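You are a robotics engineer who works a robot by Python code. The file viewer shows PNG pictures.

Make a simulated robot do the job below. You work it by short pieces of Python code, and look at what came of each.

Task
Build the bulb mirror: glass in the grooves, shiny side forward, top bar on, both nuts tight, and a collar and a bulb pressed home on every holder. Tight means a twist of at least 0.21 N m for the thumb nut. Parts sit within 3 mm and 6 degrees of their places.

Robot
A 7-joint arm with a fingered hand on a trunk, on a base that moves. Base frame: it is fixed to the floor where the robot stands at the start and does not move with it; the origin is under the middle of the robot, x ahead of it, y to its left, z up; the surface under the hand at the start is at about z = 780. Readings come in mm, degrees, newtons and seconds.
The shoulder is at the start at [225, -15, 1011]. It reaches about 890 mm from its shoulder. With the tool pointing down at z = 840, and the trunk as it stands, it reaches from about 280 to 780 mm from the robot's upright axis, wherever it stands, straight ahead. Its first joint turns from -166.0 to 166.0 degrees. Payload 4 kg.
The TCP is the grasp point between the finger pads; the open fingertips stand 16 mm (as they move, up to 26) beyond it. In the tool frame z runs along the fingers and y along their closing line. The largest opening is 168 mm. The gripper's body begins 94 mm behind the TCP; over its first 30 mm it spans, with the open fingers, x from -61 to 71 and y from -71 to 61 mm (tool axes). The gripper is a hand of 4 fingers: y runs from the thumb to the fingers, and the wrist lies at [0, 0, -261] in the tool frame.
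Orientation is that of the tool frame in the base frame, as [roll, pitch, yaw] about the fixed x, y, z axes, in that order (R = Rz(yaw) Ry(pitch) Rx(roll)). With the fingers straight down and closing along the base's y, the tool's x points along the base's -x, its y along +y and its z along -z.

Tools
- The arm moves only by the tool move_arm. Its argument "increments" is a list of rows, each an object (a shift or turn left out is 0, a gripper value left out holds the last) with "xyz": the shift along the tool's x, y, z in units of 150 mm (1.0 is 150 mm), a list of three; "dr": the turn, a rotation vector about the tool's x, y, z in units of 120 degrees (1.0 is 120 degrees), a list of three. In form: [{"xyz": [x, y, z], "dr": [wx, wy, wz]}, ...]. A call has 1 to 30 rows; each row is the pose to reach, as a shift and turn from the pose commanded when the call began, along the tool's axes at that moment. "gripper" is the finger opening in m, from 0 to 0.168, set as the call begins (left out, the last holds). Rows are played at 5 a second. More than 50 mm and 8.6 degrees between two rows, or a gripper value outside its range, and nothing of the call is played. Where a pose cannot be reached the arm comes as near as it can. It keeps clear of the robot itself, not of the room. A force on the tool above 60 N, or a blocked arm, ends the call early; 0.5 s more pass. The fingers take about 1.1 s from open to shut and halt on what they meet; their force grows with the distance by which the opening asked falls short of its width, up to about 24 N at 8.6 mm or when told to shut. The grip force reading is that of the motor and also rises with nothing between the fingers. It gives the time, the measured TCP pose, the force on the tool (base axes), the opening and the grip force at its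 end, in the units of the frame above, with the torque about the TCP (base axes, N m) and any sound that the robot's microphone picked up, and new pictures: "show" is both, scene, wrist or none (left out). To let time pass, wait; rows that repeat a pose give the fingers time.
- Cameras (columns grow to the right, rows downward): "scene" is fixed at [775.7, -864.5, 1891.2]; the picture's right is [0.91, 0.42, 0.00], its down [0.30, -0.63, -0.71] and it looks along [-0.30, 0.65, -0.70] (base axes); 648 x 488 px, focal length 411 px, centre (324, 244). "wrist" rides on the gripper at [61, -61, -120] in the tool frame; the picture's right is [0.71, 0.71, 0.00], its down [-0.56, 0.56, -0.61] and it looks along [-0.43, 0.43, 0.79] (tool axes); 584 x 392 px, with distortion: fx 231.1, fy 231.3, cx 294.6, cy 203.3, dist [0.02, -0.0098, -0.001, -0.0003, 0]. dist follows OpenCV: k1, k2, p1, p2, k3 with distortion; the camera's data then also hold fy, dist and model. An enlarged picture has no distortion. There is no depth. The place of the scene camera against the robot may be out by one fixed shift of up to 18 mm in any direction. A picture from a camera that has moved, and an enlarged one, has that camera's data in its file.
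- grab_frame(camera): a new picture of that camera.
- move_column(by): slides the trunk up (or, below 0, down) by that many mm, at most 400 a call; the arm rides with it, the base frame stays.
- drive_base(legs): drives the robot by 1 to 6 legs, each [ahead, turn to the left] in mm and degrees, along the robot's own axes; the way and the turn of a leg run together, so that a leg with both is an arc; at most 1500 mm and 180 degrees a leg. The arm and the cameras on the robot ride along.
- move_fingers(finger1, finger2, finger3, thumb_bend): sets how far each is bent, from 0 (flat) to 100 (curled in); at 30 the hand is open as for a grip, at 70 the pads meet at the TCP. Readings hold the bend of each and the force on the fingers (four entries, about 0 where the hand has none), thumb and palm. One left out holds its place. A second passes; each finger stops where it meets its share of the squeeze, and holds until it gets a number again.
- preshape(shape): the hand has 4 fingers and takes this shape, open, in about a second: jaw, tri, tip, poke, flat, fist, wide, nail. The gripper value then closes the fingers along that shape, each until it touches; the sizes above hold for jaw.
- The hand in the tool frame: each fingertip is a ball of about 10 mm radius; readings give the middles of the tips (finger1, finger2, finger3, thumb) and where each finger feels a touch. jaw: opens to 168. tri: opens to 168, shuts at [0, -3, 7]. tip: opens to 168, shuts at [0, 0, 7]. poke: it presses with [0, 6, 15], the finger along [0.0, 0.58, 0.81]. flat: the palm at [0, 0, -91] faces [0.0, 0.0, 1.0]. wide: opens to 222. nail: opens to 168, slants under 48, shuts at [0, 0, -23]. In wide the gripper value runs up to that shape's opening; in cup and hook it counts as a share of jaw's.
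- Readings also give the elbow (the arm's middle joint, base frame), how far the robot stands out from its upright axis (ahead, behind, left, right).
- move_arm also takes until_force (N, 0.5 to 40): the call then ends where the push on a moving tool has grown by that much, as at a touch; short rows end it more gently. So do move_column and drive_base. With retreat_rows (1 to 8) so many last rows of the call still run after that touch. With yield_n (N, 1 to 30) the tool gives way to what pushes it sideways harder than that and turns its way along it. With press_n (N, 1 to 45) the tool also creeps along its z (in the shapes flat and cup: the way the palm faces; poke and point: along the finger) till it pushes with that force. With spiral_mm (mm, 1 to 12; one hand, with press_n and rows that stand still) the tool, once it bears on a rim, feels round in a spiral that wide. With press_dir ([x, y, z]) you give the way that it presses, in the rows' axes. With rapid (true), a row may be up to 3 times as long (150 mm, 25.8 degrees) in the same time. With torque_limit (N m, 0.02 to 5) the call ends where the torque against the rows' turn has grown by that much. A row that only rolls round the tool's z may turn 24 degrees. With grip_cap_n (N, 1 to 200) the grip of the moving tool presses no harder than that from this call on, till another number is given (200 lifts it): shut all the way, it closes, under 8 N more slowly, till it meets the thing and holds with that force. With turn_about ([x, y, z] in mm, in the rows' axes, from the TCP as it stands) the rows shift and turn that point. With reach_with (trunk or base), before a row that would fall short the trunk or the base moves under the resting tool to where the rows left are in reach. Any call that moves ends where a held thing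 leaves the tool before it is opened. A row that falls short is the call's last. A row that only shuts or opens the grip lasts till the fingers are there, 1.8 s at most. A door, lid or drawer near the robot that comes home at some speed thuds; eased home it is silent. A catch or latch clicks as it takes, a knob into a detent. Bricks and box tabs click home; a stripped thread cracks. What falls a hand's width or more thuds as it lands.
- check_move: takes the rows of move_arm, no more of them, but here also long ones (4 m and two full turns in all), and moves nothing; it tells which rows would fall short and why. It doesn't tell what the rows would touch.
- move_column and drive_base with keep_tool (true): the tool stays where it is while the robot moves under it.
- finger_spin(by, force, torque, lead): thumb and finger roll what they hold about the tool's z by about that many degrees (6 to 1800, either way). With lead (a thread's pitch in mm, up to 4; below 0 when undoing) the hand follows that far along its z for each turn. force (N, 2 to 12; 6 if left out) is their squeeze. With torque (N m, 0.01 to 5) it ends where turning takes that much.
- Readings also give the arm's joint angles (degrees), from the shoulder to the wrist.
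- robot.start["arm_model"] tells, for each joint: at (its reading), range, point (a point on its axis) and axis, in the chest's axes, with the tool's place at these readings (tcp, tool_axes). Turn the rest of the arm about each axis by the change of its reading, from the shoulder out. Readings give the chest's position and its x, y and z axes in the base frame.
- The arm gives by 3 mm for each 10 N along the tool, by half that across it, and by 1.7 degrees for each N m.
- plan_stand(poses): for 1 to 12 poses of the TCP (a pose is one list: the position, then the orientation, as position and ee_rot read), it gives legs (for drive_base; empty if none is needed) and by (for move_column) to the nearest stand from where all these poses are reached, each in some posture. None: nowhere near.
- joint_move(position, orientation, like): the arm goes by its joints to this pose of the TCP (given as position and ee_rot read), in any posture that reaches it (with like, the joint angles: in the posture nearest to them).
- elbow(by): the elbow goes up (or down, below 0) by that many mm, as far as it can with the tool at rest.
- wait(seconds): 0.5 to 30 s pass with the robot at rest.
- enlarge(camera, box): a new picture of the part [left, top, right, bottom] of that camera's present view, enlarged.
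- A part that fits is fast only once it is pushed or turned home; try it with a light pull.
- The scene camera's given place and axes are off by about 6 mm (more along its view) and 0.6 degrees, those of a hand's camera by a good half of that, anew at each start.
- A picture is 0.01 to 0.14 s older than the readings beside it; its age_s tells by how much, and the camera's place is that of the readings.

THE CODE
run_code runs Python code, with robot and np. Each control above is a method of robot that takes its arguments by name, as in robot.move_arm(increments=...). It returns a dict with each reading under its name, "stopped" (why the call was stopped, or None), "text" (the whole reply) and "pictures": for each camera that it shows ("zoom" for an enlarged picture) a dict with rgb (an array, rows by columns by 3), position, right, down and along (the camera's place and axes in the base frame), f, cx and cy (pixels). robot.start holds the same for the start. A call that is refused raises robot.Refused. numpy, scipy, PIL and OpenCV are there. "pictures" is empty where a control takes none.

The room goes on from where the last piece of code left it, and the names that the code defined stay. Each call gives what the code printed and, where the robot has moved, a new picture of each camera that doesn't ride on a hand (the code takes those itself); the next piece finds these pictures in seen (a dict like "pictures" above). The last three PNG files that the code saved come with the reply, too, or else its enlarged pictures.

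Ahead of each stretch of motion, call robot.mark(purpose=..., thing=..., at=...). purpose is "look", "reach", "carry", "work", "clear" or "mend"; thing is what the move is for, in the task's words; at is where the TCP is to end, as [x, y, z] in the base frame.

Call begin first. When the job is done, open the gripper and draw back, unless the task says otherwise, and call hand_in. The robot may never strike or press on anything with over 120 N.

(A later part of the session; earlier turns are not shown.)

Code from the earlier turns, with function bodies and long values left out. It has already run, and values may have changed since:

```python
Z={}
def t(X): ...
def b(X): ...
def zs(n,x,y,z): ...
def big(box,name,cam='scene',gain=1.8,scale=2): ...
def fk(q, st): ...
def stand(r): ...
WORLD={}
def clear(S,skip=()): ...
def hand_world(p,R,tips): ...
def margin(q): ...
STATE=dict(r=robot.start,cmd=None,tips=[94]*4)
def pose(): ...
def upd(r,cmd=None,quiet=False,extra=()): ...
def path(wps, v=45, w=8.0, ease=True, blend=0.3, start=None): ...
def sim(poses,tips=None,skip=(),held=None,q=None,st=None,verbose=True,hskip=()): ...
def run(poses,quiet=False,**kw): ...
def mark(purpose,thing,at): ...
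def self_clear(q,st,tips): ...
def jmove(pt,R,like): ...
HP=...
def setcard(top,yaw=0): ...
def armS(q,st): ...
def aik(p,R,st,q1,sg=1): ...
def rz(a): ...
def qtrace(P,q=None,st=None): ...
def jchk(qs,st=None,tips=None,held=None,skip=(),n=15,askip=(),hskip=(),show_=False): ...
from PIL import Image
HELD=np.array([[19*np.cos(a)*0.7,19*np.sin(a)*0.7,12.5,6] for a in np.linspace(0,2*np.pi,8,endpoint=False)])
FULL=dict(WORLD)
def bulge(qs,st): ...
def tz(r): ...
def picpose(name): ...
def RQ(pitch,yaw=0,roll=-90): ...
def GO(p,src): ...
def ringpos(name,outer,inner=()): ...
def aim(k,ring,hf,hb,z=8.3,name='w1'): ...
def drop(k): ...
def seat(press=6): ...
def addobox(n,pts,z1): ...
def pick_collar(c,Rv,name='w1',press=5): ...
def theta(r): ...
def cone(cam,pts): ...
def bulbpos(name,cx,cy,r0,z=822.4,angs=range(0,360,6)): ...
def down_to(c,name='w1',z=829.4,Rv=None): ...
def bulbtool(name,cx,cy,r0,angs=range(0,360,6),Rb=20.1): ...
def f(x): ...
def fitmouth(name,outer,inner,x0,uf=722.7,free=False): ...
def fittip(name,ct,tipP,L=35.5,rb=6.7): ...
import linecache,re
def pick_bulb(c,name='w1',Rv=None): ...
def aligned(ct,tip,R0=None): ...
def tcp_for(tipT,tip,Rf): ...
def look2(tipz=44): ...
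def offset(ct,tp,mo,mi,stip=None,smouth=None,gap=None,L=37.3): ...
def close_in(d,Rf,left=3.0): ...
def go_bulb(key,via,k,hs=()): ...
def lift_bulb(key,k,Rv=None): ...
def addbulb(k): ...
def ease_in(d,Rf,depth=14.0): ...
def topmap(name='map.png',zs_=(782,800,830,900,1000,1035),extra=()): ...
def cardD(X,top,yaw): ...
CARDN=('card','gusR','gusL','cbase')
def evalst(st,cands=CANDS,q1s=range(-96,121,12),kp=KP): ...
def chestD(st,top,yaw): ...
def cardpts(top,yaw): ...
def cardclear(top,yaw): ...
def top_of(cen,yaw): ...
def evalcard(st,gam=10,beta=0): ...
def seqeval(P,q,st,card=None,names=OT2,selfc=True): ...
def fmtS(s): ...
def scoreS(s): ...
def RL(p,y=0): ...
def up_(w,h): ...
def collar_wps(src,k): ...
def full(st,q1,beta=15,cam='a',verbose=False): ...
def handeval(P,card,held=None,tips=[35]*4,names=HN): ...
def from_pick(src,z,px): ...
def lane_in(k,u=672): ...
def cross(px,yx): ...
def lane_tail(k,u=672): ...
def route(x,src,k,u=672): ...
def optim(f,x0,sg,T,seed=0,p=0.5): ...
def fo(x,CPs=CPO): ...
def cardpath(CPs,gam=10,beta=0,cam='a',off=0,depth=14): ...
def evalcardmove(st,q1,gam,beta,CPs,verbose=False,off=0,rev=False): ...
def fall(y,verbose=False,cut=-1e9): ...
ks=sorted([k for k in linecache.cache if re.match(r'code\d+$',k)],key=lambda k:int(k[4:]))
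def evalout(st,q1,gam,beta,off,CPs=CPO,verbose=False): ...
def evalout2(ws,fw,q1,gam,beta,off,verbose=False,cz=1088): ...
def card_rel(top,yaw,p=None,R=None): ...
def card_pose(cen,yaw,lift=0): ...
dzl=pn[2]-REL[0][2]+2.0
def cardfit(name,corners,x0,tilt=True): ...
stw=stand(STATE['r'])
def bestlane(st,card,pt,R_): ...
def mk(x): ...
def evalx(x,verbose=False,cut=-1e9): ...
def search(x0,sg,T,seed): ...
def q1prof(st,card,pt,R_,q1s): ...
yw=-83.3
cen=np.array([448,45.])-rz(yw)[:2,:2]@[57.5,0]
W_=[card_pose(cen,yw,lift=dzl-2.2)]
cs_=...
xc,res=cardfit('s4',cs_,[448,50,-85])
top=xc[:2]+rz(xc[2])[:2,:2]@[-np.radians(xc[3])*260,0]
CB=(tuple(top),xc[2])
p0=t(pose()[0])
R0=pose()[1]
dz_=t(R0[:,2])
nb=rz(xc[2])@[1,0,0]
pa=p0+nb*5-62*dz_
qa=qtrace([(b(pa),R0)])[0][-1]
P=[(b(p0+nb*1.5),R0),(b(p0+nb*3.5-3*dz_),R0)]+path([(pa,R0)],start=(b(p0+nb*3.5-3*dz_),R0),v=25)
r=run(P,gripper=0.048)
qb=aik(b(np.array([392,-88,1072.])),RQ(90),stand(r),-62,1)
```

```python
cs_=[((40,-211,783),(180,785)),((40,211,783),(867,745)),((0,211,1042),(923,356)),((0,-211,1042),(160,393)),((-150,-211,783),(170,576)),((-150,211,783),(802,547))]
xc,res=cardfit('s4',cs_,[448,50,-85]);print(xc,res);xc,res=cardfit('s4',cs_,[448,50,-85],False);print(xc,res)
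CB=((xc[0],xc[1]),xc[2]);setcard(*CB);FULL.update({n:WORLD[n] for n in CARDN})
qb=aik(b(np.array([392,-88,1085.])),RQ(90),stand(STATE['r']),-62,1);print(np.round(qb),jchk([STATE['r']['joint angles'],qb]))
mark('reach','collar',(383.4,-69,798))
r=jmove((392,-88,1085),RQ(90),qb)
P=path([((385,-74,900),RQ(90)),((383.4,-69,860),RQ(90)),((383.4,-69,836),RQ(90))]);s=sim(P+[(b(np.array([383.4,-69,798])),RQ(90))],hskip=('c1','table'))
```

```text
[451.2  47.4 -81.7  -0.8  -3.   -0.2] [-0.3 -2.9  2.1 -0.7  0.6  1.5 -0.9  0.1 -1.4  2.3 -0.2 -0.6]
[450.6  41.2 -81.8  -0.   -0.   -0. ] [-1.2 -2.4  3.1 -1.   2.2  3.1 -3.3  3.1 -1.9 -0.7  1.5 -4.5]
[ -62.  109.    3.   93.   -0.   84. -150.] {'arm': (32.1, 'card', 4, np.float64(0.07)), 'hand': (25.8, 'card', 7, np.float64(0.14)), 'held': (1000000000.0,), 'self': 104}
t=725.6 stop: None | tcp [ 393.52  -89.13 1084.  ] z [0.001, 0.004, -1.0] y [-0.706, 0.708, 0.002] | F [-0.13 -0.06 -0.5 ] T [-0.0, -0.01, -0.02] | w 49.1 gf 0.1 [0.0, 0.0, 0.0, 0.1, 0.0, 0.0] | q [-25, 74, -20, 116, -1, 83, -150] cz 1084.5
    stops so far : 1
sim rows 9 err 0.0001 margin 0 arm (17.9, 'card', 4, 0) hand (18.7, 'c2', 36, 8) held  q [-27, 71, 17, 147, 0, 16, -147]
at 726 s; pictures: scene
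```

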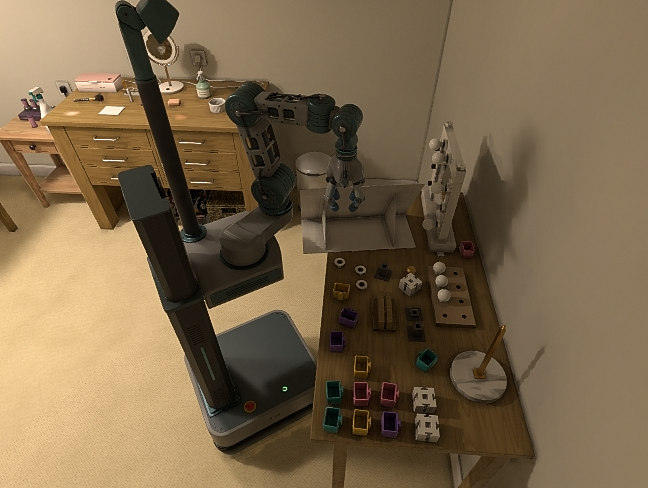

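```python
stw=stand(STATE['r'])
for z_ in (930,900,870):
    print(z_,[(q1,)+(lambda q:(round(fk(q,stw)[2][3][2]),round(q[3]),clear(armS(q,stw))[0][0]))(aik(b(np.array([385,-73,z_],float)),RQ(90),stw,q1,1)) for q1 in (-15,-27,-45,-66)])
P=path([((385,-73,890),RQ(90))],v=40);s=sim(P)
r=run(P);print(r['elbow'])
```

```text
Traceback (most recent call last):
  File "code423", line 3, in <module>
    print(z_,[(q1,)+(lambda q:(round(fk(q,stw)[2][3][2]),round(q[3]),clear(armS(q,stw))[0][0]))(aik(b(np.array([385,-73,z_],float)),RQ(90),stw,q1,1)) for q1 in (-15,-27,-45,-66)])
                    ~~~~~~~~~~~~~~~~~~~~~~~~~~~~~~~~~~~~~~~~~~~~~~~~~~~~~~~~~~~~~~~~~~~~~~~~~~~^^^^^^^^^^^^^^^^^^^^^^^^^^^^^^^^^^^^^^^^^^^^^^^^^^^^^^
  File "code423", line 3, in <lambda>
    print(z_,[(q1,)+(lambda q:(round(fk(q,stw)[2][3][2]),round(q[3]),clear(armS(q,stw))[0][0]))(aik(b(np.array([385,-73,z_],float)),RQ(90),stw,q1,1)) for q1 in (-15,-27,-45,-66)])
                                     ~~^^^^^^^
  File "code12", line 20, in fk
    Ri=rotm(AA[i],np.radians(q[i]-AQ[i]))
                             ~^^^
TypeError: 'NoneType' object is not subscriptable
at 726 s; pictures: none, as the robot has not moved
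```

```python
for z_ in (980,950,920,890):
    o=[]
    for q1 in (-15,-27,-45,-66):
        q=aik(b(np.array([385,-75,z_],float)),RQ(90),stw,q1,1)
        o.append(None if q is None else (q1,round(fk(q,stw)[2][3][2]),round(q[3]),float(clear(armS(q,stw))[0][0])))
    print(z_,o)
P=path([((385,-75,915),RQ(90))],v=40);s=sim(P)
```

```text
980 [(-15, 1339, 141, 6.8), (-27, 1346, 135, 21.3), (-45, 1349, 124, 64.4), (-66, 1340, 110, 123.7)]
950 [(-15, 1343, 145, 6.8), (-27, 1348, 139, 21.3), (-45, 1348, 128, 64.4), (-66, 1337, 113, 108.6)]
920 [None, (-27, 1349, 142, 21.3), (-45, 1346, 130, 64.4), (-66, 1332, 116, 89.6)]
890 [None, (-27, 1349, 144, 21.3), (-45, 1341, 132, 64.4), (-66, 1325, 118, 75.5)]
sim rows 7 err 0.0000 margin 5 arm (17.7, 'card', 4, 0) hand (46.2, 'card', 13, 3) held  q [-28, 74, -8, 142, 0, 46, -148]
at 726 s; pictures: none, as the robot has not moved
```

```python
P=path([((385,-75,900),RQ(90))],v=40)
r=run(P);print(r['elbow'])
q=aik(pose()[0],RQ(90),stand(r),-66,1);want=fk(q,stand(r))[2][3][2]-fk(np.array(r['joint angles']),stand(r))[2][3][2];print('want',want)
if r['joint angles'][0]>-55:
    r=upd(robot.elbow(by=float(np.clip(want,-30,-8))));print(r['elbow'],r['text'][-300:])
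```

```text
t=727.4 stop: None | tcp [383.42 -75.47 900.6 ] z [-0.001, -0.004, -1.0] y [-0.706, 0.708, -0.002] | F [-0.34  0.24  1.3 ] T [-0.03, -0.02, 0.01] | w 49.2 gf 0.1 [0.1, 0.0, 0.0, 0.0, 0.1, 0.0] | q [-33, 80, -2, 140, 0, 42, -149] cz 1084.5
    joints allow a turn about the tool's z of : [320.0, -20.0]
    stops so far : 1
[167.4, 40.1, 1349.0]
want -19.801937072783176
t=728.4 stop: None | tcp [382.51 -76.41 900.3 ] z [0.001, -0.004, -1.0] y [-0.706, 0.708, -0.003] | F [ 0.39 -0.37 -0.5 ] T [-0.0, 0.04, -0.01] | w 49.2 gf 0.0 [0.0, 0.0, 0.1, 0.0, 0.1, 0.0] | q [-34, 80, -4, 139, 0, 45, -149] cz 1075.8
    stops so far : 1
[157.0, 40.7, 1339.4] 1]
elbow: [157.0, 40.7, 1339.4]
trunk travel left (down, up): [-569.0, 21.0]
robot x, y, heading: [97.3, -178.2, 54.2]
stands out: [447.0, 260.0, 267.0, 267.0]
chest position: [99.4, -175.8, 1075.8]
chest axes: [[0.585, 0.8111, 0.0002], [-0.8111, 0.585, -0.0003], [-0.0004, 0.0, 1.0]]
stops so far: 1
at 728 s; pictures: scene
```

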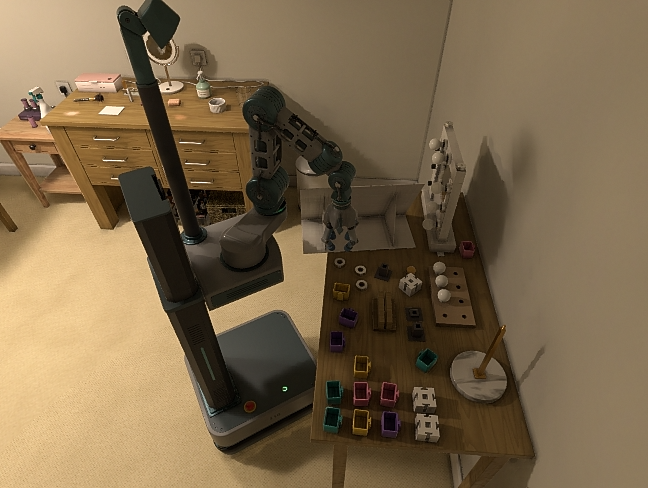

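```python
stw=stand(STATE['r']);qn=np.array(STATE['r']['joint angles'])
for q1 in (-62,-70):
    qb=aik(b(np.array([383.4,-70,845.])),RQ(90),stw,q1,1);print(np.round(qb),jchk([qn,qb],show_=True),bulge([qn,qb],stw))
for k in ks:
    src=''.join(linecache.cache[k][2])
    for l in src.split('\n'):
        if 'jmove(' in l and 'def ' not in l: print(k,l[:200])
```

```text
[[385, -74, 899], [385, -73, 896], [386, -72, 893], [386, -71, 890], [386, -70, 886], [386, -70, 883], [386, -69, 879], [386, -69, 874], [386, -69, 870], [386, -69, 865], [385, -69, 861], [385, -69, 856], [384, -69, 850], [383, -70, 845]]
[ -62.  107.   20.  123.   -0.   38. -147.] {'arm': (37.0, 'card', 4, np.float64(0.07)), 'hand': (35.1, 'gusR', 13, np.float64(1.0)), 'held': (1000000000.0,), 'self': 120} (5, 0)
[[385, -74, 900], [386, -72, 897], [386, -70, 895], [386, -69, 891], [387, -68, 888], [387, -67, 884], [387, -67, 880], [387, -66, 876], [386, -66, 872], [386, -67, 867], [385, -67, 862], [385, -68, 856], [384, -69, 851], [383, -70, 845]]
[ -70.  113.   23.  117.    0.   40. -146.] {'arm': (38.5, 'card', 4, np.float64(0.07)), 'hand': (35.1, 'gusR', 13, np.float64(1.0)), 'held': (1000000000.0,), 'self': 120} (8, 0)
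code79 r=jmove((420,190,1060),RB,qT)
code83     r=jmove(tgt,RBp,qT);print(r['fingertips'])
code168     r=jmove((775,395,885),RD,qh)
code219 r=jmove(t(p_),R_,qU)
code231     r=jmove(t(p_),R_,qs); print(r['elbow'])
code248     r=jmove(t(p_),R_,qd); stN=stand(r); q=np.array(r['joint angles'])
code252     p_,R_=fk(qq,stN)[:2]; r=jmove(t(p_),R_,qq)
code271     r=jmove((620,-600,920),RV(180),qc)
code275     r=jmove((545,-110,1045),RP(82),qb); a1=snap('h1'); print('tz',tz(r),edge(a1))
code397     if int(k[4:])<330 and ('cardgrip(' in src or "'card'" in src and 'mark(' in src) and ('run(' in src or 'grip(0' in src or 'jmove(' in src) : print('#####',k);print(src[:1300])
at 728 s; pictures: none, as the robot has not moved
```

```python
qb=aik(b(np.array([383.4,-70,842.])),RQ(90),stw,-68,1)
r=jmove((383.4,-70,842),RQ(90),qb)
big([220,90,380,250],'w1',cam='wrist');print(t(picpose('w1')[0]))
```

```text
t=730.3 stop: None | tcp [382.93 -70.44 842.5 ] z [-0.0, -0.002, -1.0] y [-0.706, 0.708, -0.002] | F [-0.21  0.3  -0.5 ] T [-0.03, 0.0, 0.01] | w 49.2 gf 0.2 [0.1, 0.1, 0.0, 0.0, 0.0, 0.0] | q [-39, 85, 9, 139, 0, 32, -148] cz 1074.5
    stops so far : 1
[382.91 -70.77 842.13]
at 730 s; pictures: scene, w1.png
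```

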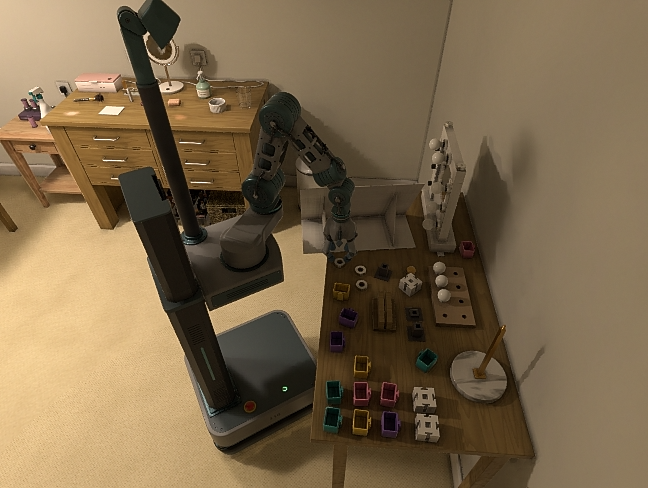

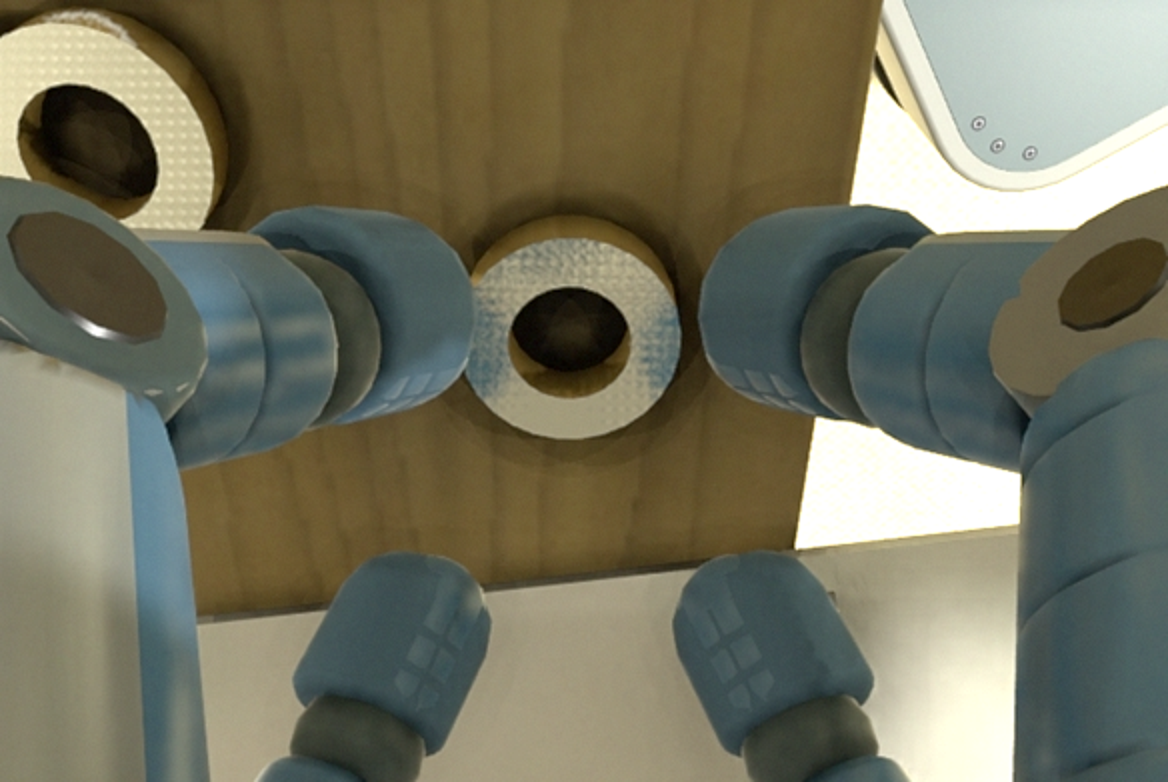

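```python
c,res=ringpos('w1',[(570,237),(570,439),(681,335),(492,406),(650,406),(495,265),(648,264)],[(510,342),(630,342),(570,287),(570,397)]);print(c,res)
print(zs('w1',490,592,783),zs('w1',1015,527,783),zs('w1',200,625,783),cardD(np.array([zs('w1',490,592,783)]),*CB))
print(clear(hand_world(b(np.r_[c,798]),RQ(90),[34]*4),('c1','table'))[:3])
r,ok=pick_collar(c,RQ(90));print(ok)
if ok:
    mark('carry','collar',np.r_[722,HP['L3']])
    p0=t(pose()[0]);r=run([(b(p0+[0,0,dz]),RQ(90)) for dz in (3,9,16)]);print(theta(r),tz(r))
    big([255,115,335,235],'w1',cam='wrist')
```

```text
[384.18 -70.02] [-0.1  0.1 -0.2 -0.5 -0.3 -0.3  0.  -0.5 -0.6 -0.5 -0.3]
[400.71  -9.04 783.  ] [295.71 -25.85 783.  ] [463.03   0.14 783.  ] [2.61]
[(17.9, 'c2', 36), (21.8, 'gusR', 13), (23.4, 'cbase', 16)]
t=731.8 stop: None | tcp [384.53 -68.82 801.3 ] z [-0.001, 0.006, -1.0] y [-0.707, 0.707, 0.005] | F [0.28 0.43 0.1 ] T [-0.01, 0.0, -0.01] | w 49.2 gf 0.1 [0.0, 0.0, 0.0, 0.0, 0.0, 0.1] | q [-38, 84, 18, 139, 0, 23, -148] cz 1074.5
    joints allow a turn about the tool's z of : [320.0, -20.0]
    stops so far : 1
t=733.0 stop: None | tcp [383.9  -67.71 797.6 ] z [-0.002, 0.005, -1.0] y [-0.707, 0.707, 0.005] | F [-0.85  0.01  7.5 ] T [-0.07, 0.07, -0.01] | w 49.3 gf 0.1 [4.5, 0.0, 1.7, 0.0, 0.1, 0.1] | q [-38, 84, 19, 139, 0, 22, -148] cz 1074.6
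    mean force : [-0.2, -0.29, 1.96]
    touch : [[34.7, -1.8, 17.7], None, [-35.7, -1.9, 17.9], None]
    joints allow a turn about the tool's z of : [320.0, -20.0]
    stops so far : 1
t=734.8 stop: None | tcp [385.13 -69.49 798.1 ] z [-0.001, 0.006, -1.0] y [-0.707, 0.707, 0.005] | F [-0.98 -0.58  5.9 ] T [-0.02, 0.02, -0.01] | w 34.4 gf 2.8 [4.4, 4.0, 3.9, 0.0, 3.5, 0.1] | q [-38, 84, 19, 139, 0, 22, -148] cz 1074.6
    mean force : [-0.58, -0.62, 4.7]
    touch : [[23.8, -2.2, 12.9], [0.9, 20.1, 10.8], [-22.0, -0.5, 11.3], [-1.2, -22.6, 9.9]]
    joints allow a turn about the tool's z of : [320.0, -20.0]
    stops so far : 1
    fingertips [[25.6, -0.4, 7.2], [0.3, 25.5, 7.3], [-27.5, -0.9, 7.1], [0.4, -26.8, 7.0]]
True
t=735.8 stop: None | tcp [383.94 -68.16 812.1 ] z [-0.002, -0.002, -1.0] y [-0.707, 0.707, -0.0] | F [-0.61 -0.19 -0.1 ] T [-0.01, -0.03, -0.01] | w 34.4 gf 2.9 [2.3, 2.9, 2.6, 0.1, 2.4, 0.1] | q [-38, 84, 16, 139, 0, 25, -148] cz 1074.5
    touch : [[19.1, -1.3, 8.0], [0.7, 17.8, 7.4], [-18.8, 0.6, 7.9], [-1.0, -20.6, 8.0]]
    joints allow a turn about the tool's z of : [320.0, -20.0]
    stops so far : 1
5.3 7.82
at 736 s; pictures: scene, w1.png
```

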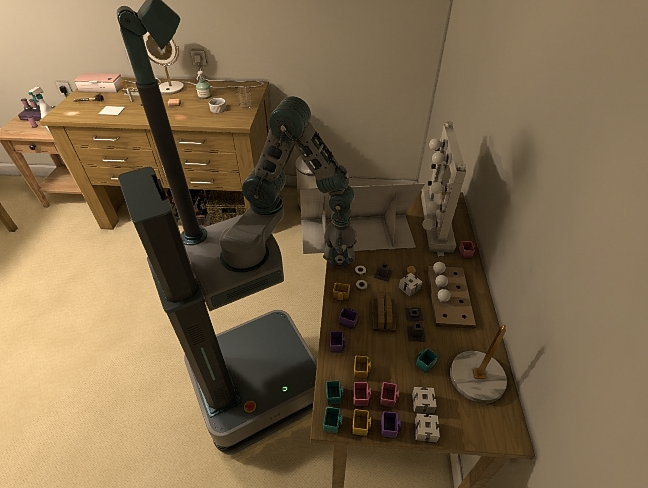

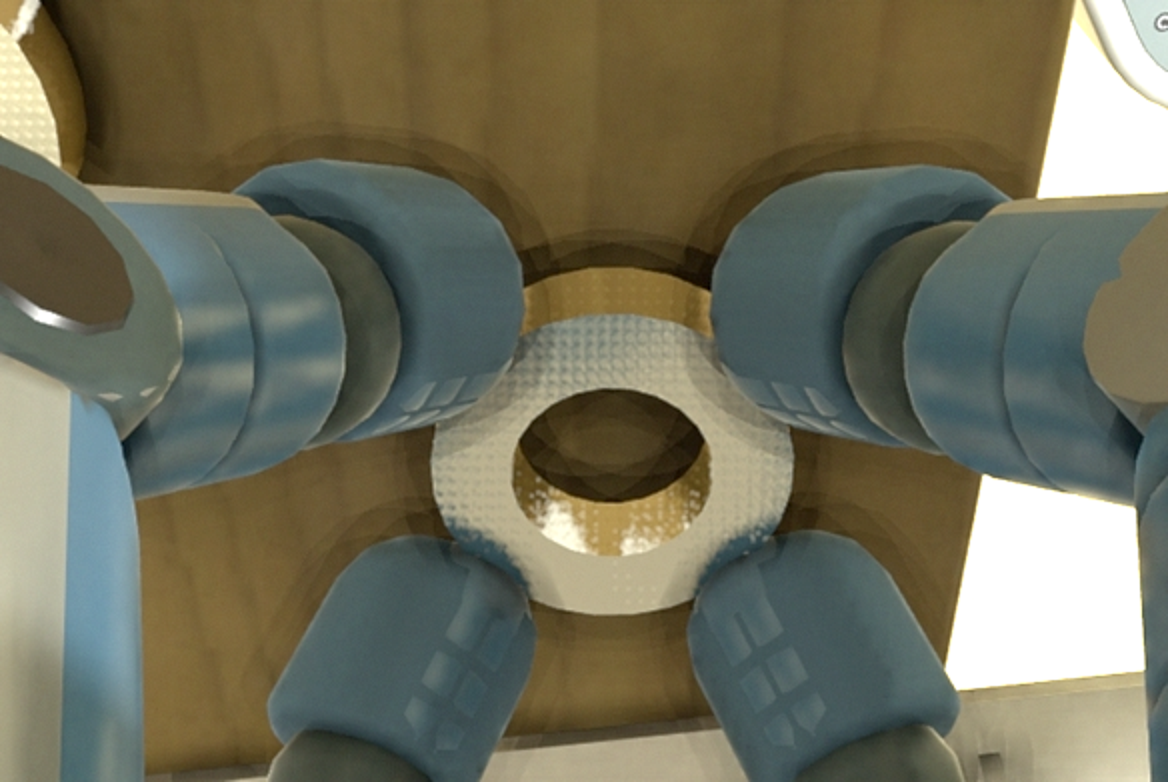

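```python
drop('c1');CB=((451,39),-81.5);setcard(*CB);FULL.update({n:WORLD[n] for n in CARDN})
def wp(x,i): return (tuple(x[5*i:5*i+3]),RL(x[5*i+3],x[5*i+4]))
def evalroute(x,start,q,st,tail,deep,held,tips,q1goal=None,verbose=False,v=42,w=7,skip0=1,hn=('BR3','BR2','BR1','BT1','BT2','bar','postR','postL','hub3','sp3','y1','rack2','b00','b01','b02','BL1','BL2','BL3'),head=(),cap=40,hskipend=1):
    n=len(x)//5;W_=list(head)+[wp(x,i) for i in range(n)]+list(tail)
    P=path(W_,start=start,ease=False,v=v,w=w);D=[(b(np.array(d[0],float)),d[1]) for d in deep]
    Q,e=qtrace(P+D,q,st);Q=Q[1:]
    S=[armS(x_,st) for x_ in Q];ns=len(S[0]);S=np.vstack(S);X=t(S[:,:3]);dc=(cardD(X,*CB)-S[:,3]).reshape(-1,ns).min(1);do=(np.min([WORLD[k](X) for k in ('BT1','BT2','BR3','bar','postR','table')],0)-S[:,3]).min()
    M=np.array([margin(x_) for x_ in Q[skip0:]]);m=min(M.min(),(Q[:,0]+104).min(),(Q[:,3]-15).min(),np.abs(90-np.abs(Q[:,5])).min()+10)
    h_=handeval(P[:len(P)-hskipend],CB,held,tips=tips,names=hn);sf=min(self_clear(x_,st,tips) for x_ in Q[::3])
    sc=[dc.min(),do,3*m,1.15*h_[0][0],sf*0.7];pen=0.05*np.abs(x[4::5]).sum()+(0.25*abs(Q[len(P)-1][0]-q1goal) if q1goal is not None else 0)
    if verbose: print('rows',len(P),'e',round(e,4),'arm-card',round(dc.min()),int(dc.argmin()),'oth',round(do),'m',round(m),'hand',h_[:2],'self',sf);print(np.round(x).astype(int).reshape(-1,5).tolist());print(np.round(Q[::3]).astype(int).tolist(),np.round(Q[-1]).astype(int).tolist())
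    sc=np.minimum(sc,cap);return sc.min()+0.1*sc.mean()-0.45*len(P)-pen-3000*max(e-0.002,0)
def optroute(x0,T,seed=0,**kw):
    x0=np.array(x0,float).ravel();sg=np.tile([16,16,14,7,6.],len(x0)//5)
    x,f_,it=optim(lambda x:evalroute(x,**kw),x0,sg,T,seed,p=0.25);print('it',it,'f',round(f_,1));evalroute(x,verbose=True,**kw);return x
qn=np.array(STATE['r']['joint angles']);stw=stand(STATE['r']);stH=stw+[0,0,0,20];pS=(pose()[0]+[0,0,20],pose()[1])
def lane_tail(k,u=682):
    hv,hz=HP[k];return [((u-16,hv,hz),RL(0)),((u,hv,hz),RL(0))]
KW=dict(start=pS,q=qn,st=stH,tail=lane_tail('L3'),deep=[((720,*HP['L3']),RL(0))],held=HELD,tips=[27]*4,q1goal=-58,skip0=2)
xa=optroute([[420,-95,880,86,0],[600,-110,950,50,0],[610,-30,1110,30,0],[615,120,1125,15,0],[630,280,1075,6,0]],70,1,**KW)
xb_=optroute([[420,-95,880,86,0],[560,-130,990,70,0],[590,-30,1105,45,0],[600,120,1125,25,0],[630,280,1075,6,0]],70,2,**KW)
```

```text
it 671 f 35.2
rows 19 e 0.0001 arm-card 45 0 oth 143 m 14 hand [(35, 'card', 13), (38, 'BT1', 13)] self 155
[[410, -52, 857, 85, 0], [604, -69, 980, 52, -1], [630, -23, 1104, 31, 1], [624, 97, 1140, 10, 0], [620, 232, 1058, -1, 0]]
[[-40, 83, 11, 138, -1, 26, -144], [-39, 83, 7, 131, -4, 19, -143], [-38, 81, 6, 124, -7, 8, -142], [-46, 80, -1, 125, -2, -5, -136], [-62, 68, 13, 121, 31, -30, -114], [-70, 59, 45, 101, 60, -36, -90], [-57, 41, 62, 71, 58, -26, -99]] [-51, 37, 65, 65, 55, -25, -104]
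it 509 f 34.7
rows 19 e 0.0002 arm-card 45 4 oth 143 m 18 hand [(35, 'BT2', 16), (36, 'card', 8)] self 154
[[433, -71, 861, 87, 3], [589, -76, 965, 57, -1], [618, -16, 1107, 31, 3], [607, 99, 1121, 43, 0], [621, 243, 1068, 15, 0]]
[[-37, 81, 14, 134, -1, 29, -149], [-36, 81, 9, 128, -5, 23, -146], [-38, 82, 4, 125, -8, 11, -142], [-45, 80, -4, 123, -4, 4, -137], [-54, 61, 6, 106, 20, 18, -125], [-64, 53, 29, 102, 42, -13, -107], [-57, 39, 62, 72, 59, -27, -99]] [-51, 36, 65, 65, 55, -26, -103]
at 736 s; pictures: none, as the robot has not moved
```

```python
xr=np.array([[425,-75,862,86,0],[596,-75,972,55,0],[622,-22,1106,32,0],[616,100,1134,16,0],[622,240,1066,4,0]],float).ravel()
KW.update(start=pose(),st=stw);evalroute(xr,verbose=True,**KW)
for k in ('L1','L2'):
    K2=dict(KW);K2.update(tail=[((632,301,HP[k][1]+35),RL(2))]+lane_tail(k),deep=[((720,*HP[k]),RL(0))]);x2=xr.copy();x2[20:23]=[622,262,1050];evalroute(x2,verbose=True,**K2)
```

```text
rows 19 e 0.0002 arm-card 36 5 oth 143 m 16 hand [(37, 'BT2', 16), (37, 'card', 8)] self 144
[[425, -75, 862, 86, 0], [596, -75, 972, 55, 0], [622, -22, 1106, 32, 0], [616, 100, 1134, 16, 0], [622, 240, 1066, 4, 0]]
[[-37, 83, 11, 136, -1, 30, -148], [-36, 82, 5, 128, -5, 28, -145], [-36, 81, 3, 123, -8, 16, -142], [-44, 79, -5, 123, -2, 4, -136], [-59, 66, 6, 120, 26, -16, -120], [-66, 55, 34, 104, 51, -27, -99], [-57, 39, 59, 73, 58, -26, -100]] [-51, 36, 62, 67, 54, -25, -105]
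rows 23 e 0.0002 arm-card 31 23 oth 42 m 16 hand [(37, 'card', 13), (41, 'BT2', 15)] self 144
[[425, -75, 862, 86, 0], [596, -75, 972, 55, 0], [622, -22, 1106, 32, 0], [616, 100, 1134, 16, 0], [622, 262, 1050, 4, 0]]
[[-37, 83, 11, 136, -1, 30, -148], [-36, 82, 5, 129, -5, 28, -146], [-36, 81, 3, 123, -8, 17, -143], [-43, 80, -5, 122, -3, 6, -137], [-57, 68, 3, 121, 21, -13, -123], [-66, 57, 28, 109, 46, -25, -103], [-66, 48, 55, 88, 61, -28, -91], [-58, 38, 81, 64, 66, -29, -86]] [-44, 27, 91, 46, 60, -28, -96]
rows 21 e 0.0002 arm-card 36 5 oth 123 m 16 hand [(37, 'card', 13), (41, 'BT2', 15)] self 144
[[425, -75, 862, 86, 0], [596, -75, 972, 55, 0], [622, -22, 1106, 32, 0], [616, 100, 1134, 16, 0], [622, 262, 1050, 4, 0]]
[[-37, 83, 11, 136, -1, 30, -148], [-36, 82, 5, 129, -5, 28, -146], [-36, 81, 3, 123, -8, 17, -142], [-44, 80, -5, 122, -3, 6, -137], [-58, 68, 4, 121, 22, -14, -122], [-66, 56, 29, 108, 47, -25, -102], [-65, 45, 57, 84, 62, -27, -92], [-49, 33, 75, 60, 58, -28, -99]] [-49, 33, 75, 60, 58, -28, -99]
at 736 s; pictures: none, as the robot has not moved
```

```python
k='L1';x2=xr.copy();x2[20:23]=[622,266,1050]
W_=[wp(x2,i) for i in range(5)]+[((634,302,HP[k][1]+38),RL(2))]+[((668,HP[k][0],HP[k][1]+2),RL(0)),((684,*HP[k]),RL(0))]
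P=path(W_,v=38,w=5.6);s=sim(P+[(b(np.array([720,*HP[k]])),RL(0))],held=HELD,hskip=('table','hL1','postL','cbase','c2'))
mark('carry','collar',np.r_[722,HP[k]])
r=run(P[:17]);print(theta(r),tz(r))
s=sim(P[17:]+[(b(np.array([720,*HP[k]])),RL(0))],held=HELD,hskip=('table','hL1','postL'))
```

```text
sim rows 28 err 0.0002 margin 9 arm (31.4, 'card', 7, 27) hand (14.0, 'glass', 7, 27) held (12.0, 'glass', 7, 27) q [-44, 27, 91, 46, 60, -28, -96]
t=739.7 stop: None | tcp [ 618.41  148.91 1109.2 ] z [0.977, 0.002, -0.213] y [-0.152, 0.708, -0.689] | F [ 0.56 -0.22  0.6 ] T [-0.02, -0.0, 0.01] | w 34.4 gf 3.2 [2.1, 2.7, 2.4, 0.1, 2.4, 0.1] | q [-63, 62, 16, 115, 36, -21, -112] cz 1072.7
    touch : [[18.9, -0.9, 8.3], [1.4, 18.1, 8.0], [-18.9, 1.3, 9.1], [-0.8, -19.5, 9.0]]
    joints allow a turn about the tool's z of : [290.0, -60.0]
    stops so far : 1
12.1 8.6
sim rows 11 err 0.0002 margin 18 arm (31.8, 'card', 7, 10) hand (14.0, 'glass', 7, 10) held (12.0, 'glass', 7, 10) q [-45, 27, 90, 46, 60, -28, -96]
at 740 s; pictures: scene
```

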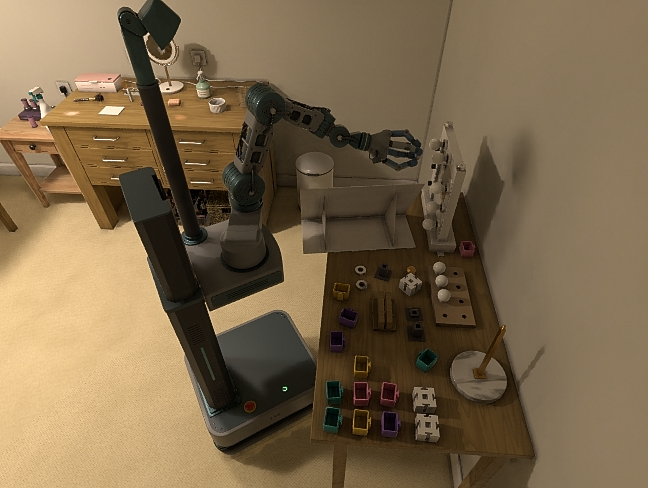

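```python
print(handeval(P[17:]+[(b(np.array([720,*HP[k]])),RL(0))],CB,HELD,tips=[27]*4,names=['BT2','table'])[:2])
r=run(P[17:]+[P[-1]]);print(theta(r),tz(r))
big([255,115,335,235],'w1',cam='wrist');print(t(picpose('w1')[0]))
big((255,125,465,265),'s4',gain=1.4)
```

```text
[(24, 'card', 10), (41, 'table', 9)]
t=742.3 stop: None | tcp [682.62 304.29 878.6 ] z [1.0, -0.003, 0.001] y [0.003, 0.706, -0.708] | F [-0.37 -0.39 -1.3 ] T [-0.06, -0.03, 0.02] | w 36.0 gf 3.0 [2.5, 3.0, 2.5, 0.0, 2.6, 0.0] | q [-53, 35, 89, 51, 63, -29, -91] cz 1078.5
    touch : [[19.5, -0.7, 7.7], [0.4, 17.7, 10.0], [-19.8, 1.6, 9.2], [-0.5, -19.5, 8.2]]
    joints allow a turn about the tool's z of : [290.0, -90.0]
    stops so far : 1
14.0 8.77
[681.46 303.3  878.98]
at 742 s; pictures: scene, w1.png, s4.png
```

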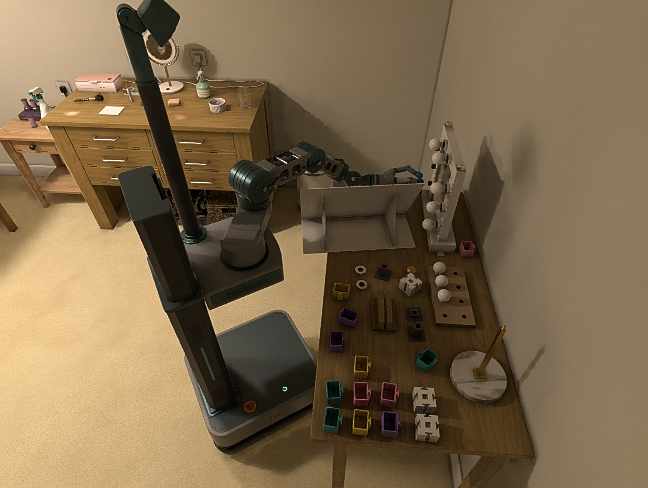

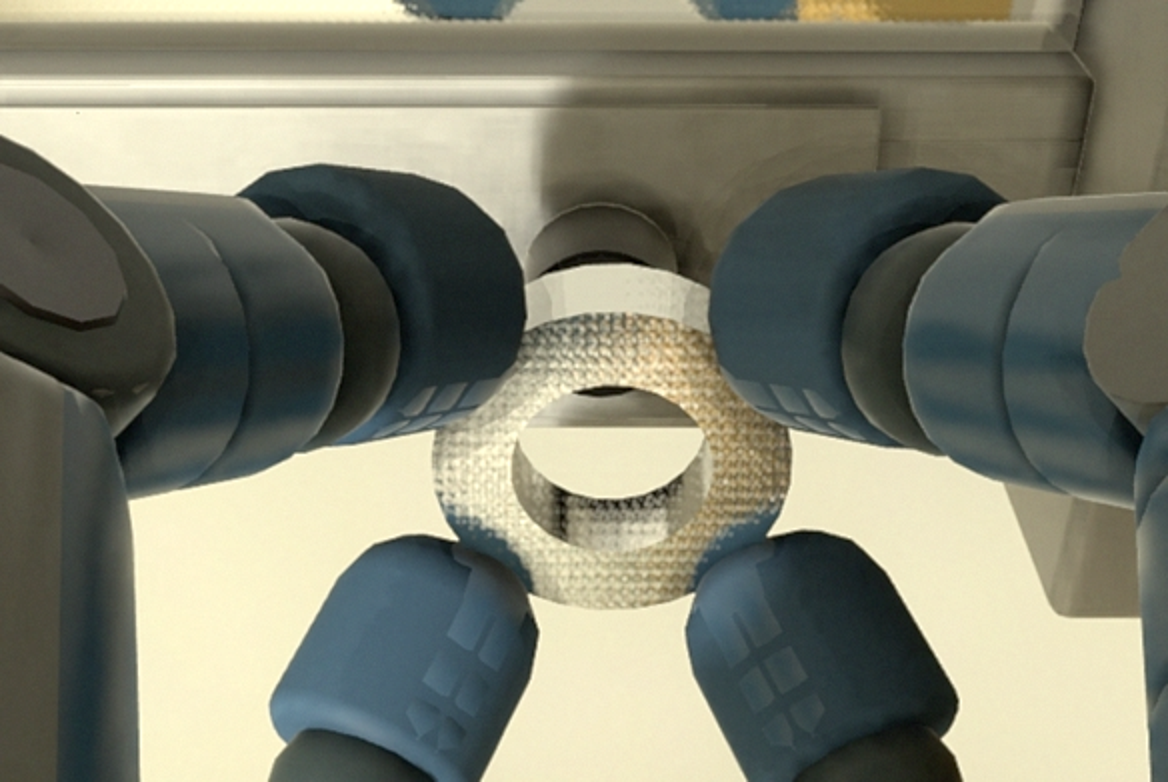

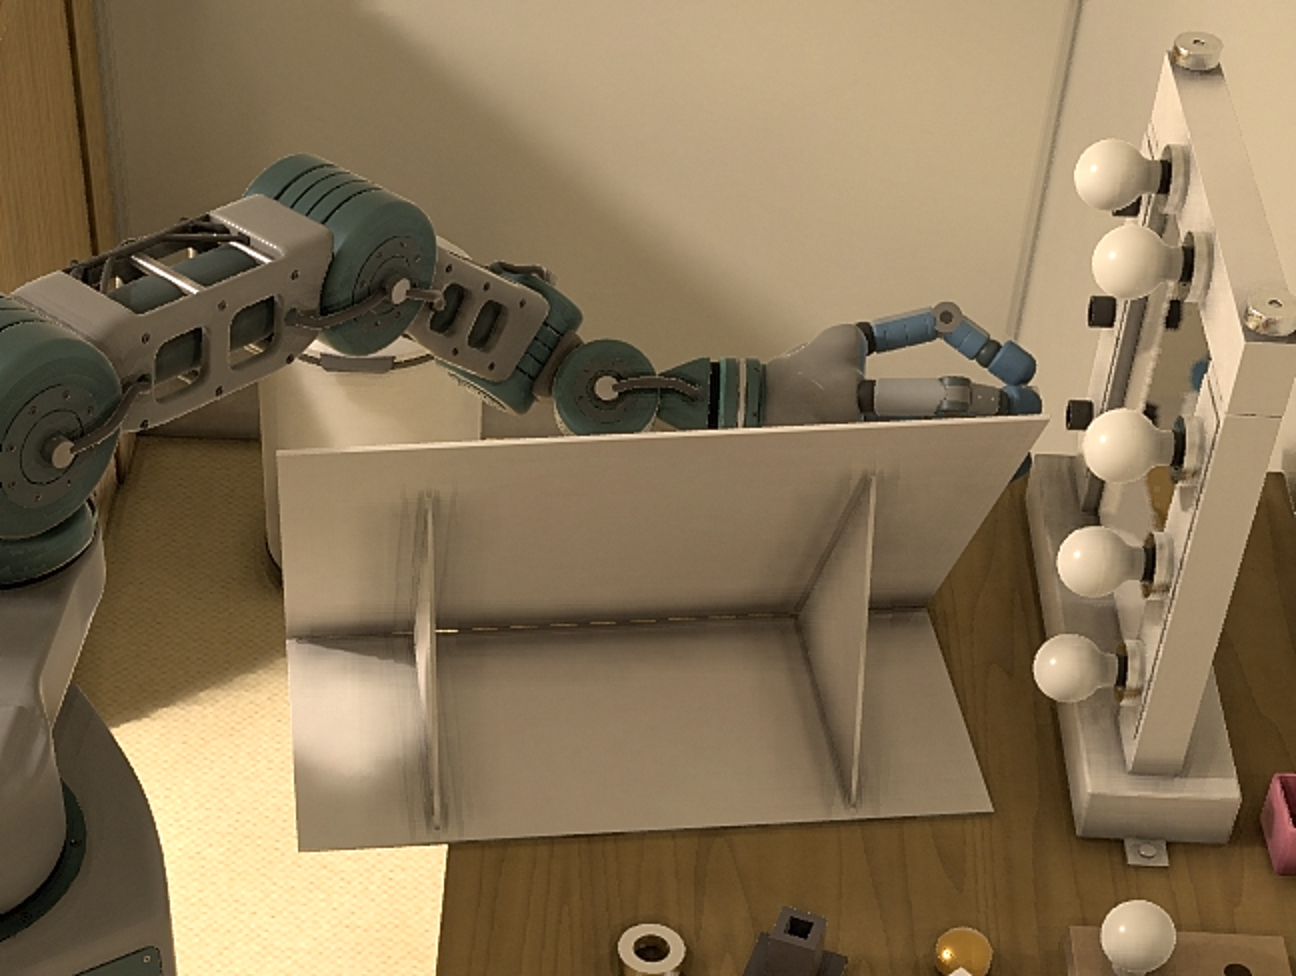

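```python
ring=([(432,466),(792,464),(612,609),(613,313)],[(512,470),(711,468),(612,386),(611,550)],[(613,263)],[(610,499)])
hb=[(602,203),(545,226),(659,226)];hf=[(603,251),(603,396)]
need,u0,h=aim('L1',ring,hf,hb,z=8.4)
def collar_close(need,u0,uend=701.3):
    p0=t(pose()[0]);tg=p0+[0,need[0],need[1]];D=uend-u0
    r=run([(b(tg+[du,0,0]),RQ(0)) for du in (D*0.35,D*0.7,D*0.92,D)],until_force=2.5)
    big([255,115,335,235],'w1',cam='wrist');print(t(picpose('w1')[0]))
    a=Z['w1']['rgb'].astype(float)
    Image.fromarray((255*np.clip(a/255*2.0,0,1)**0.7).astype(np.uint8)).crop((490,360,750,570)).resize((1040,840),Image.BICUBIC).save('c.png');return r
r=collar_close(need,u0)
```

```text
collar [ 0.95 -0.98  8.4 ] 0.971 2.7 holder [302.73 879.87] 3.8 tcp [681.46 303.3  878.98] need [0.8  0.82]
t=743.7 stop: None | tcp [702.75 305.18 879.7 ] z [1.0, 0.005, 0.002] y [-0.001, 0.707, -0.707] | F [ 0.88 -0.78  0.  ] T [-0.02, -0.05, -0.01] | w 35.7 gf 3.2 [2.2, 2.7, 2.5, 0.0, 2.5, 0.1] | q [-50, 32, 90, 49, 61, -29, -94] cz 1078.5
    touch : [[18.9, -0.8, 8.4], [1.0, 18.7, 8.7], [-19.4, 1.3, 9.2], [-1.5, -19.9, 8.9]]
    joints allow a turn about the tool's z of : [290.0, -90.0]
    stops so far : 1
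[701.36 303.49 879.12]
at 744 s; pictures: scene, w1.png, c.png
```

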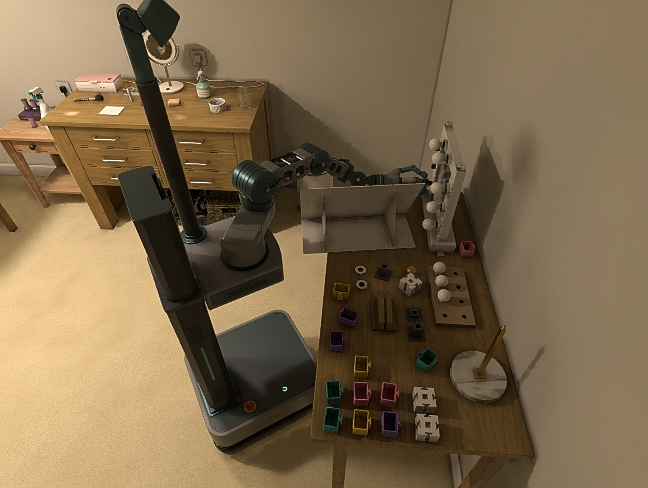

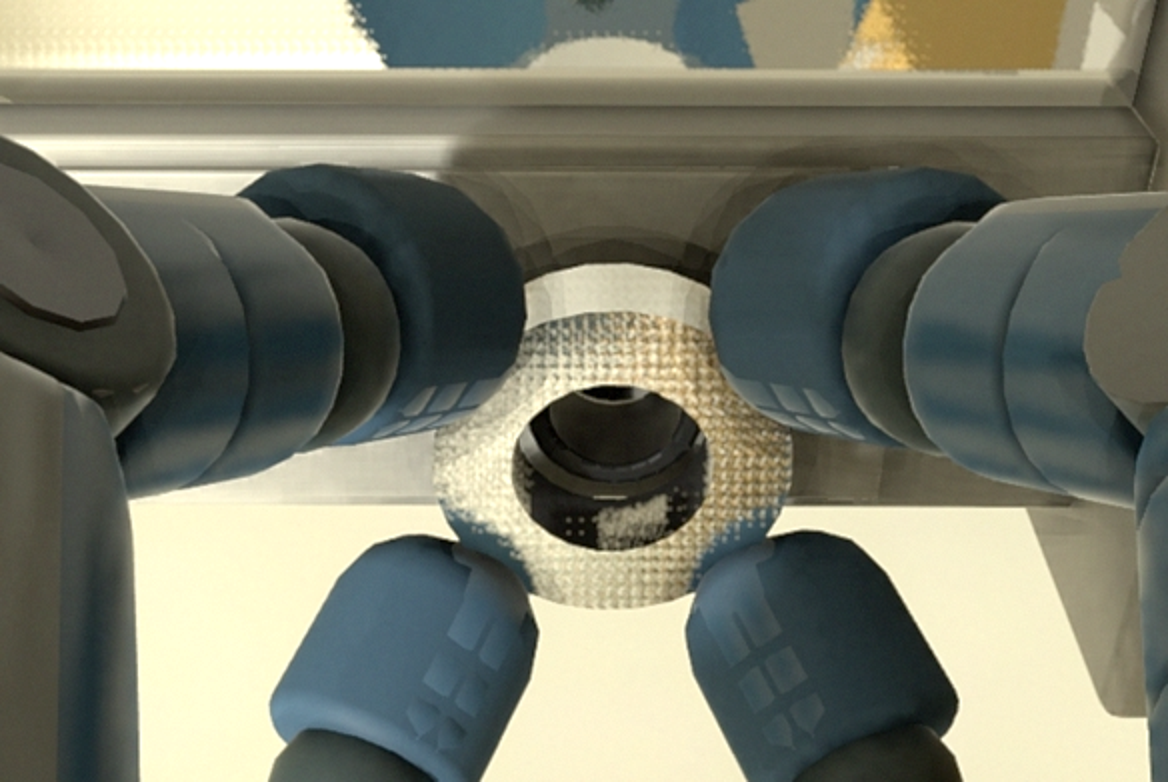

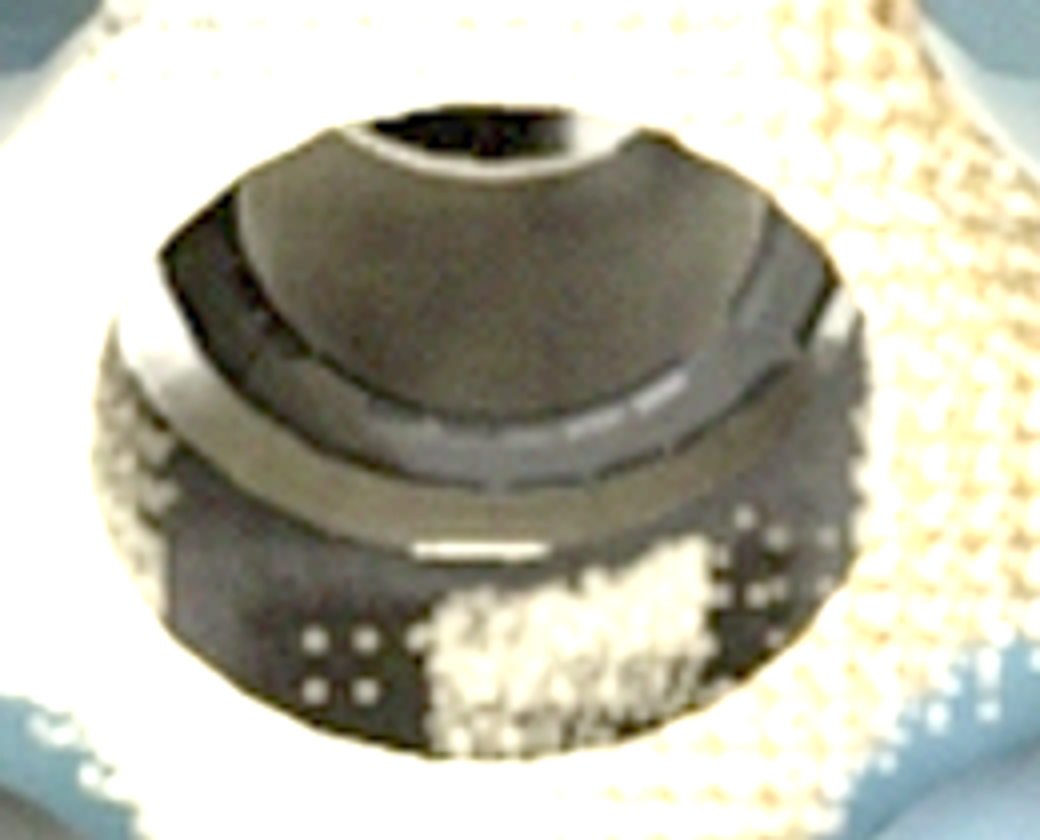

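```python
def collar_on(dv,dz):
    p0=t(pose()[0]);tg=p0+[0,dv,dz]
    r=run([(b(tg+[du,0,0]),RQ(0)) for du in (0.5,2.5,5,8,11,14,17,19.5,22)],until_force=2.5)
    if t(pose()[0])[0]>715:
        r=seat(7);print('heard',r.get('heard'))
    big([255,115,335,235],'w1',cam='wrist');return r
r=collar_on(0.4,-0.5)
```

```text
t=746.0 stop: stopped in row 9: the force on the tool changed by as much as was asked; the commanded pose now lies on the row's line, as far along as the tool got | tcp [718.59 305.28 879.4 ] z [1.0, -0.004, -0.006] y [-0.001, 0.705, -0.71] | F [-1.89 -0.98  0.1 ] T [-0.01, -0.03, 0.01] | w 35.4 gf 2.6 [2.7, 2.2, 3.0, 0.0, 3.2, 0.1] | q [-46, 29, 92, 44, 60, -27, -97] cz 1078.5
    touch : [[18.4, -0.7, 9.3], [1.1, 18.2, 9.3], [-19.1, 1.0, 8.2], [-0.8, -20.2, 8.0]]
    joints allow a turn about the tool's z of : [290.0, -80.0]
    stops so far : 1
    stopped in row 9 : the force on the tool changed by as much as was asked; the commanded pose now lies on the row's line, as far along as the tool got
t=746.9 stop: None | tcp [719.23 305.56 879.5 ] z [1.0, -0.004, -0.006] y [-0.001, 0.705, -0.71] | F [-7.17 -3.73 -0.1 ] T [-0.02, -0.02, -0.06] | w 35.3 gf 2.9 [2.8, 2.6, 2.8, 0.0, 4.5, 0.1] | q [-45, 28, 92, 44, 60, -27, -97] cz 1078.5
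    mean force : [-3.38, -3.79, 0.24]
    touch : [[19.5, -1.6, 7.8], [1.4, 17.9, 7.5], [-18.6, 1.5, 8.5], [-1.7, -20.4, 7.8]]
    joints allow a turn about the tool's z of : [290.0, -80.0]
    stops so far : 1
heard None
at 747 s; pictures: scene, w1.png
```

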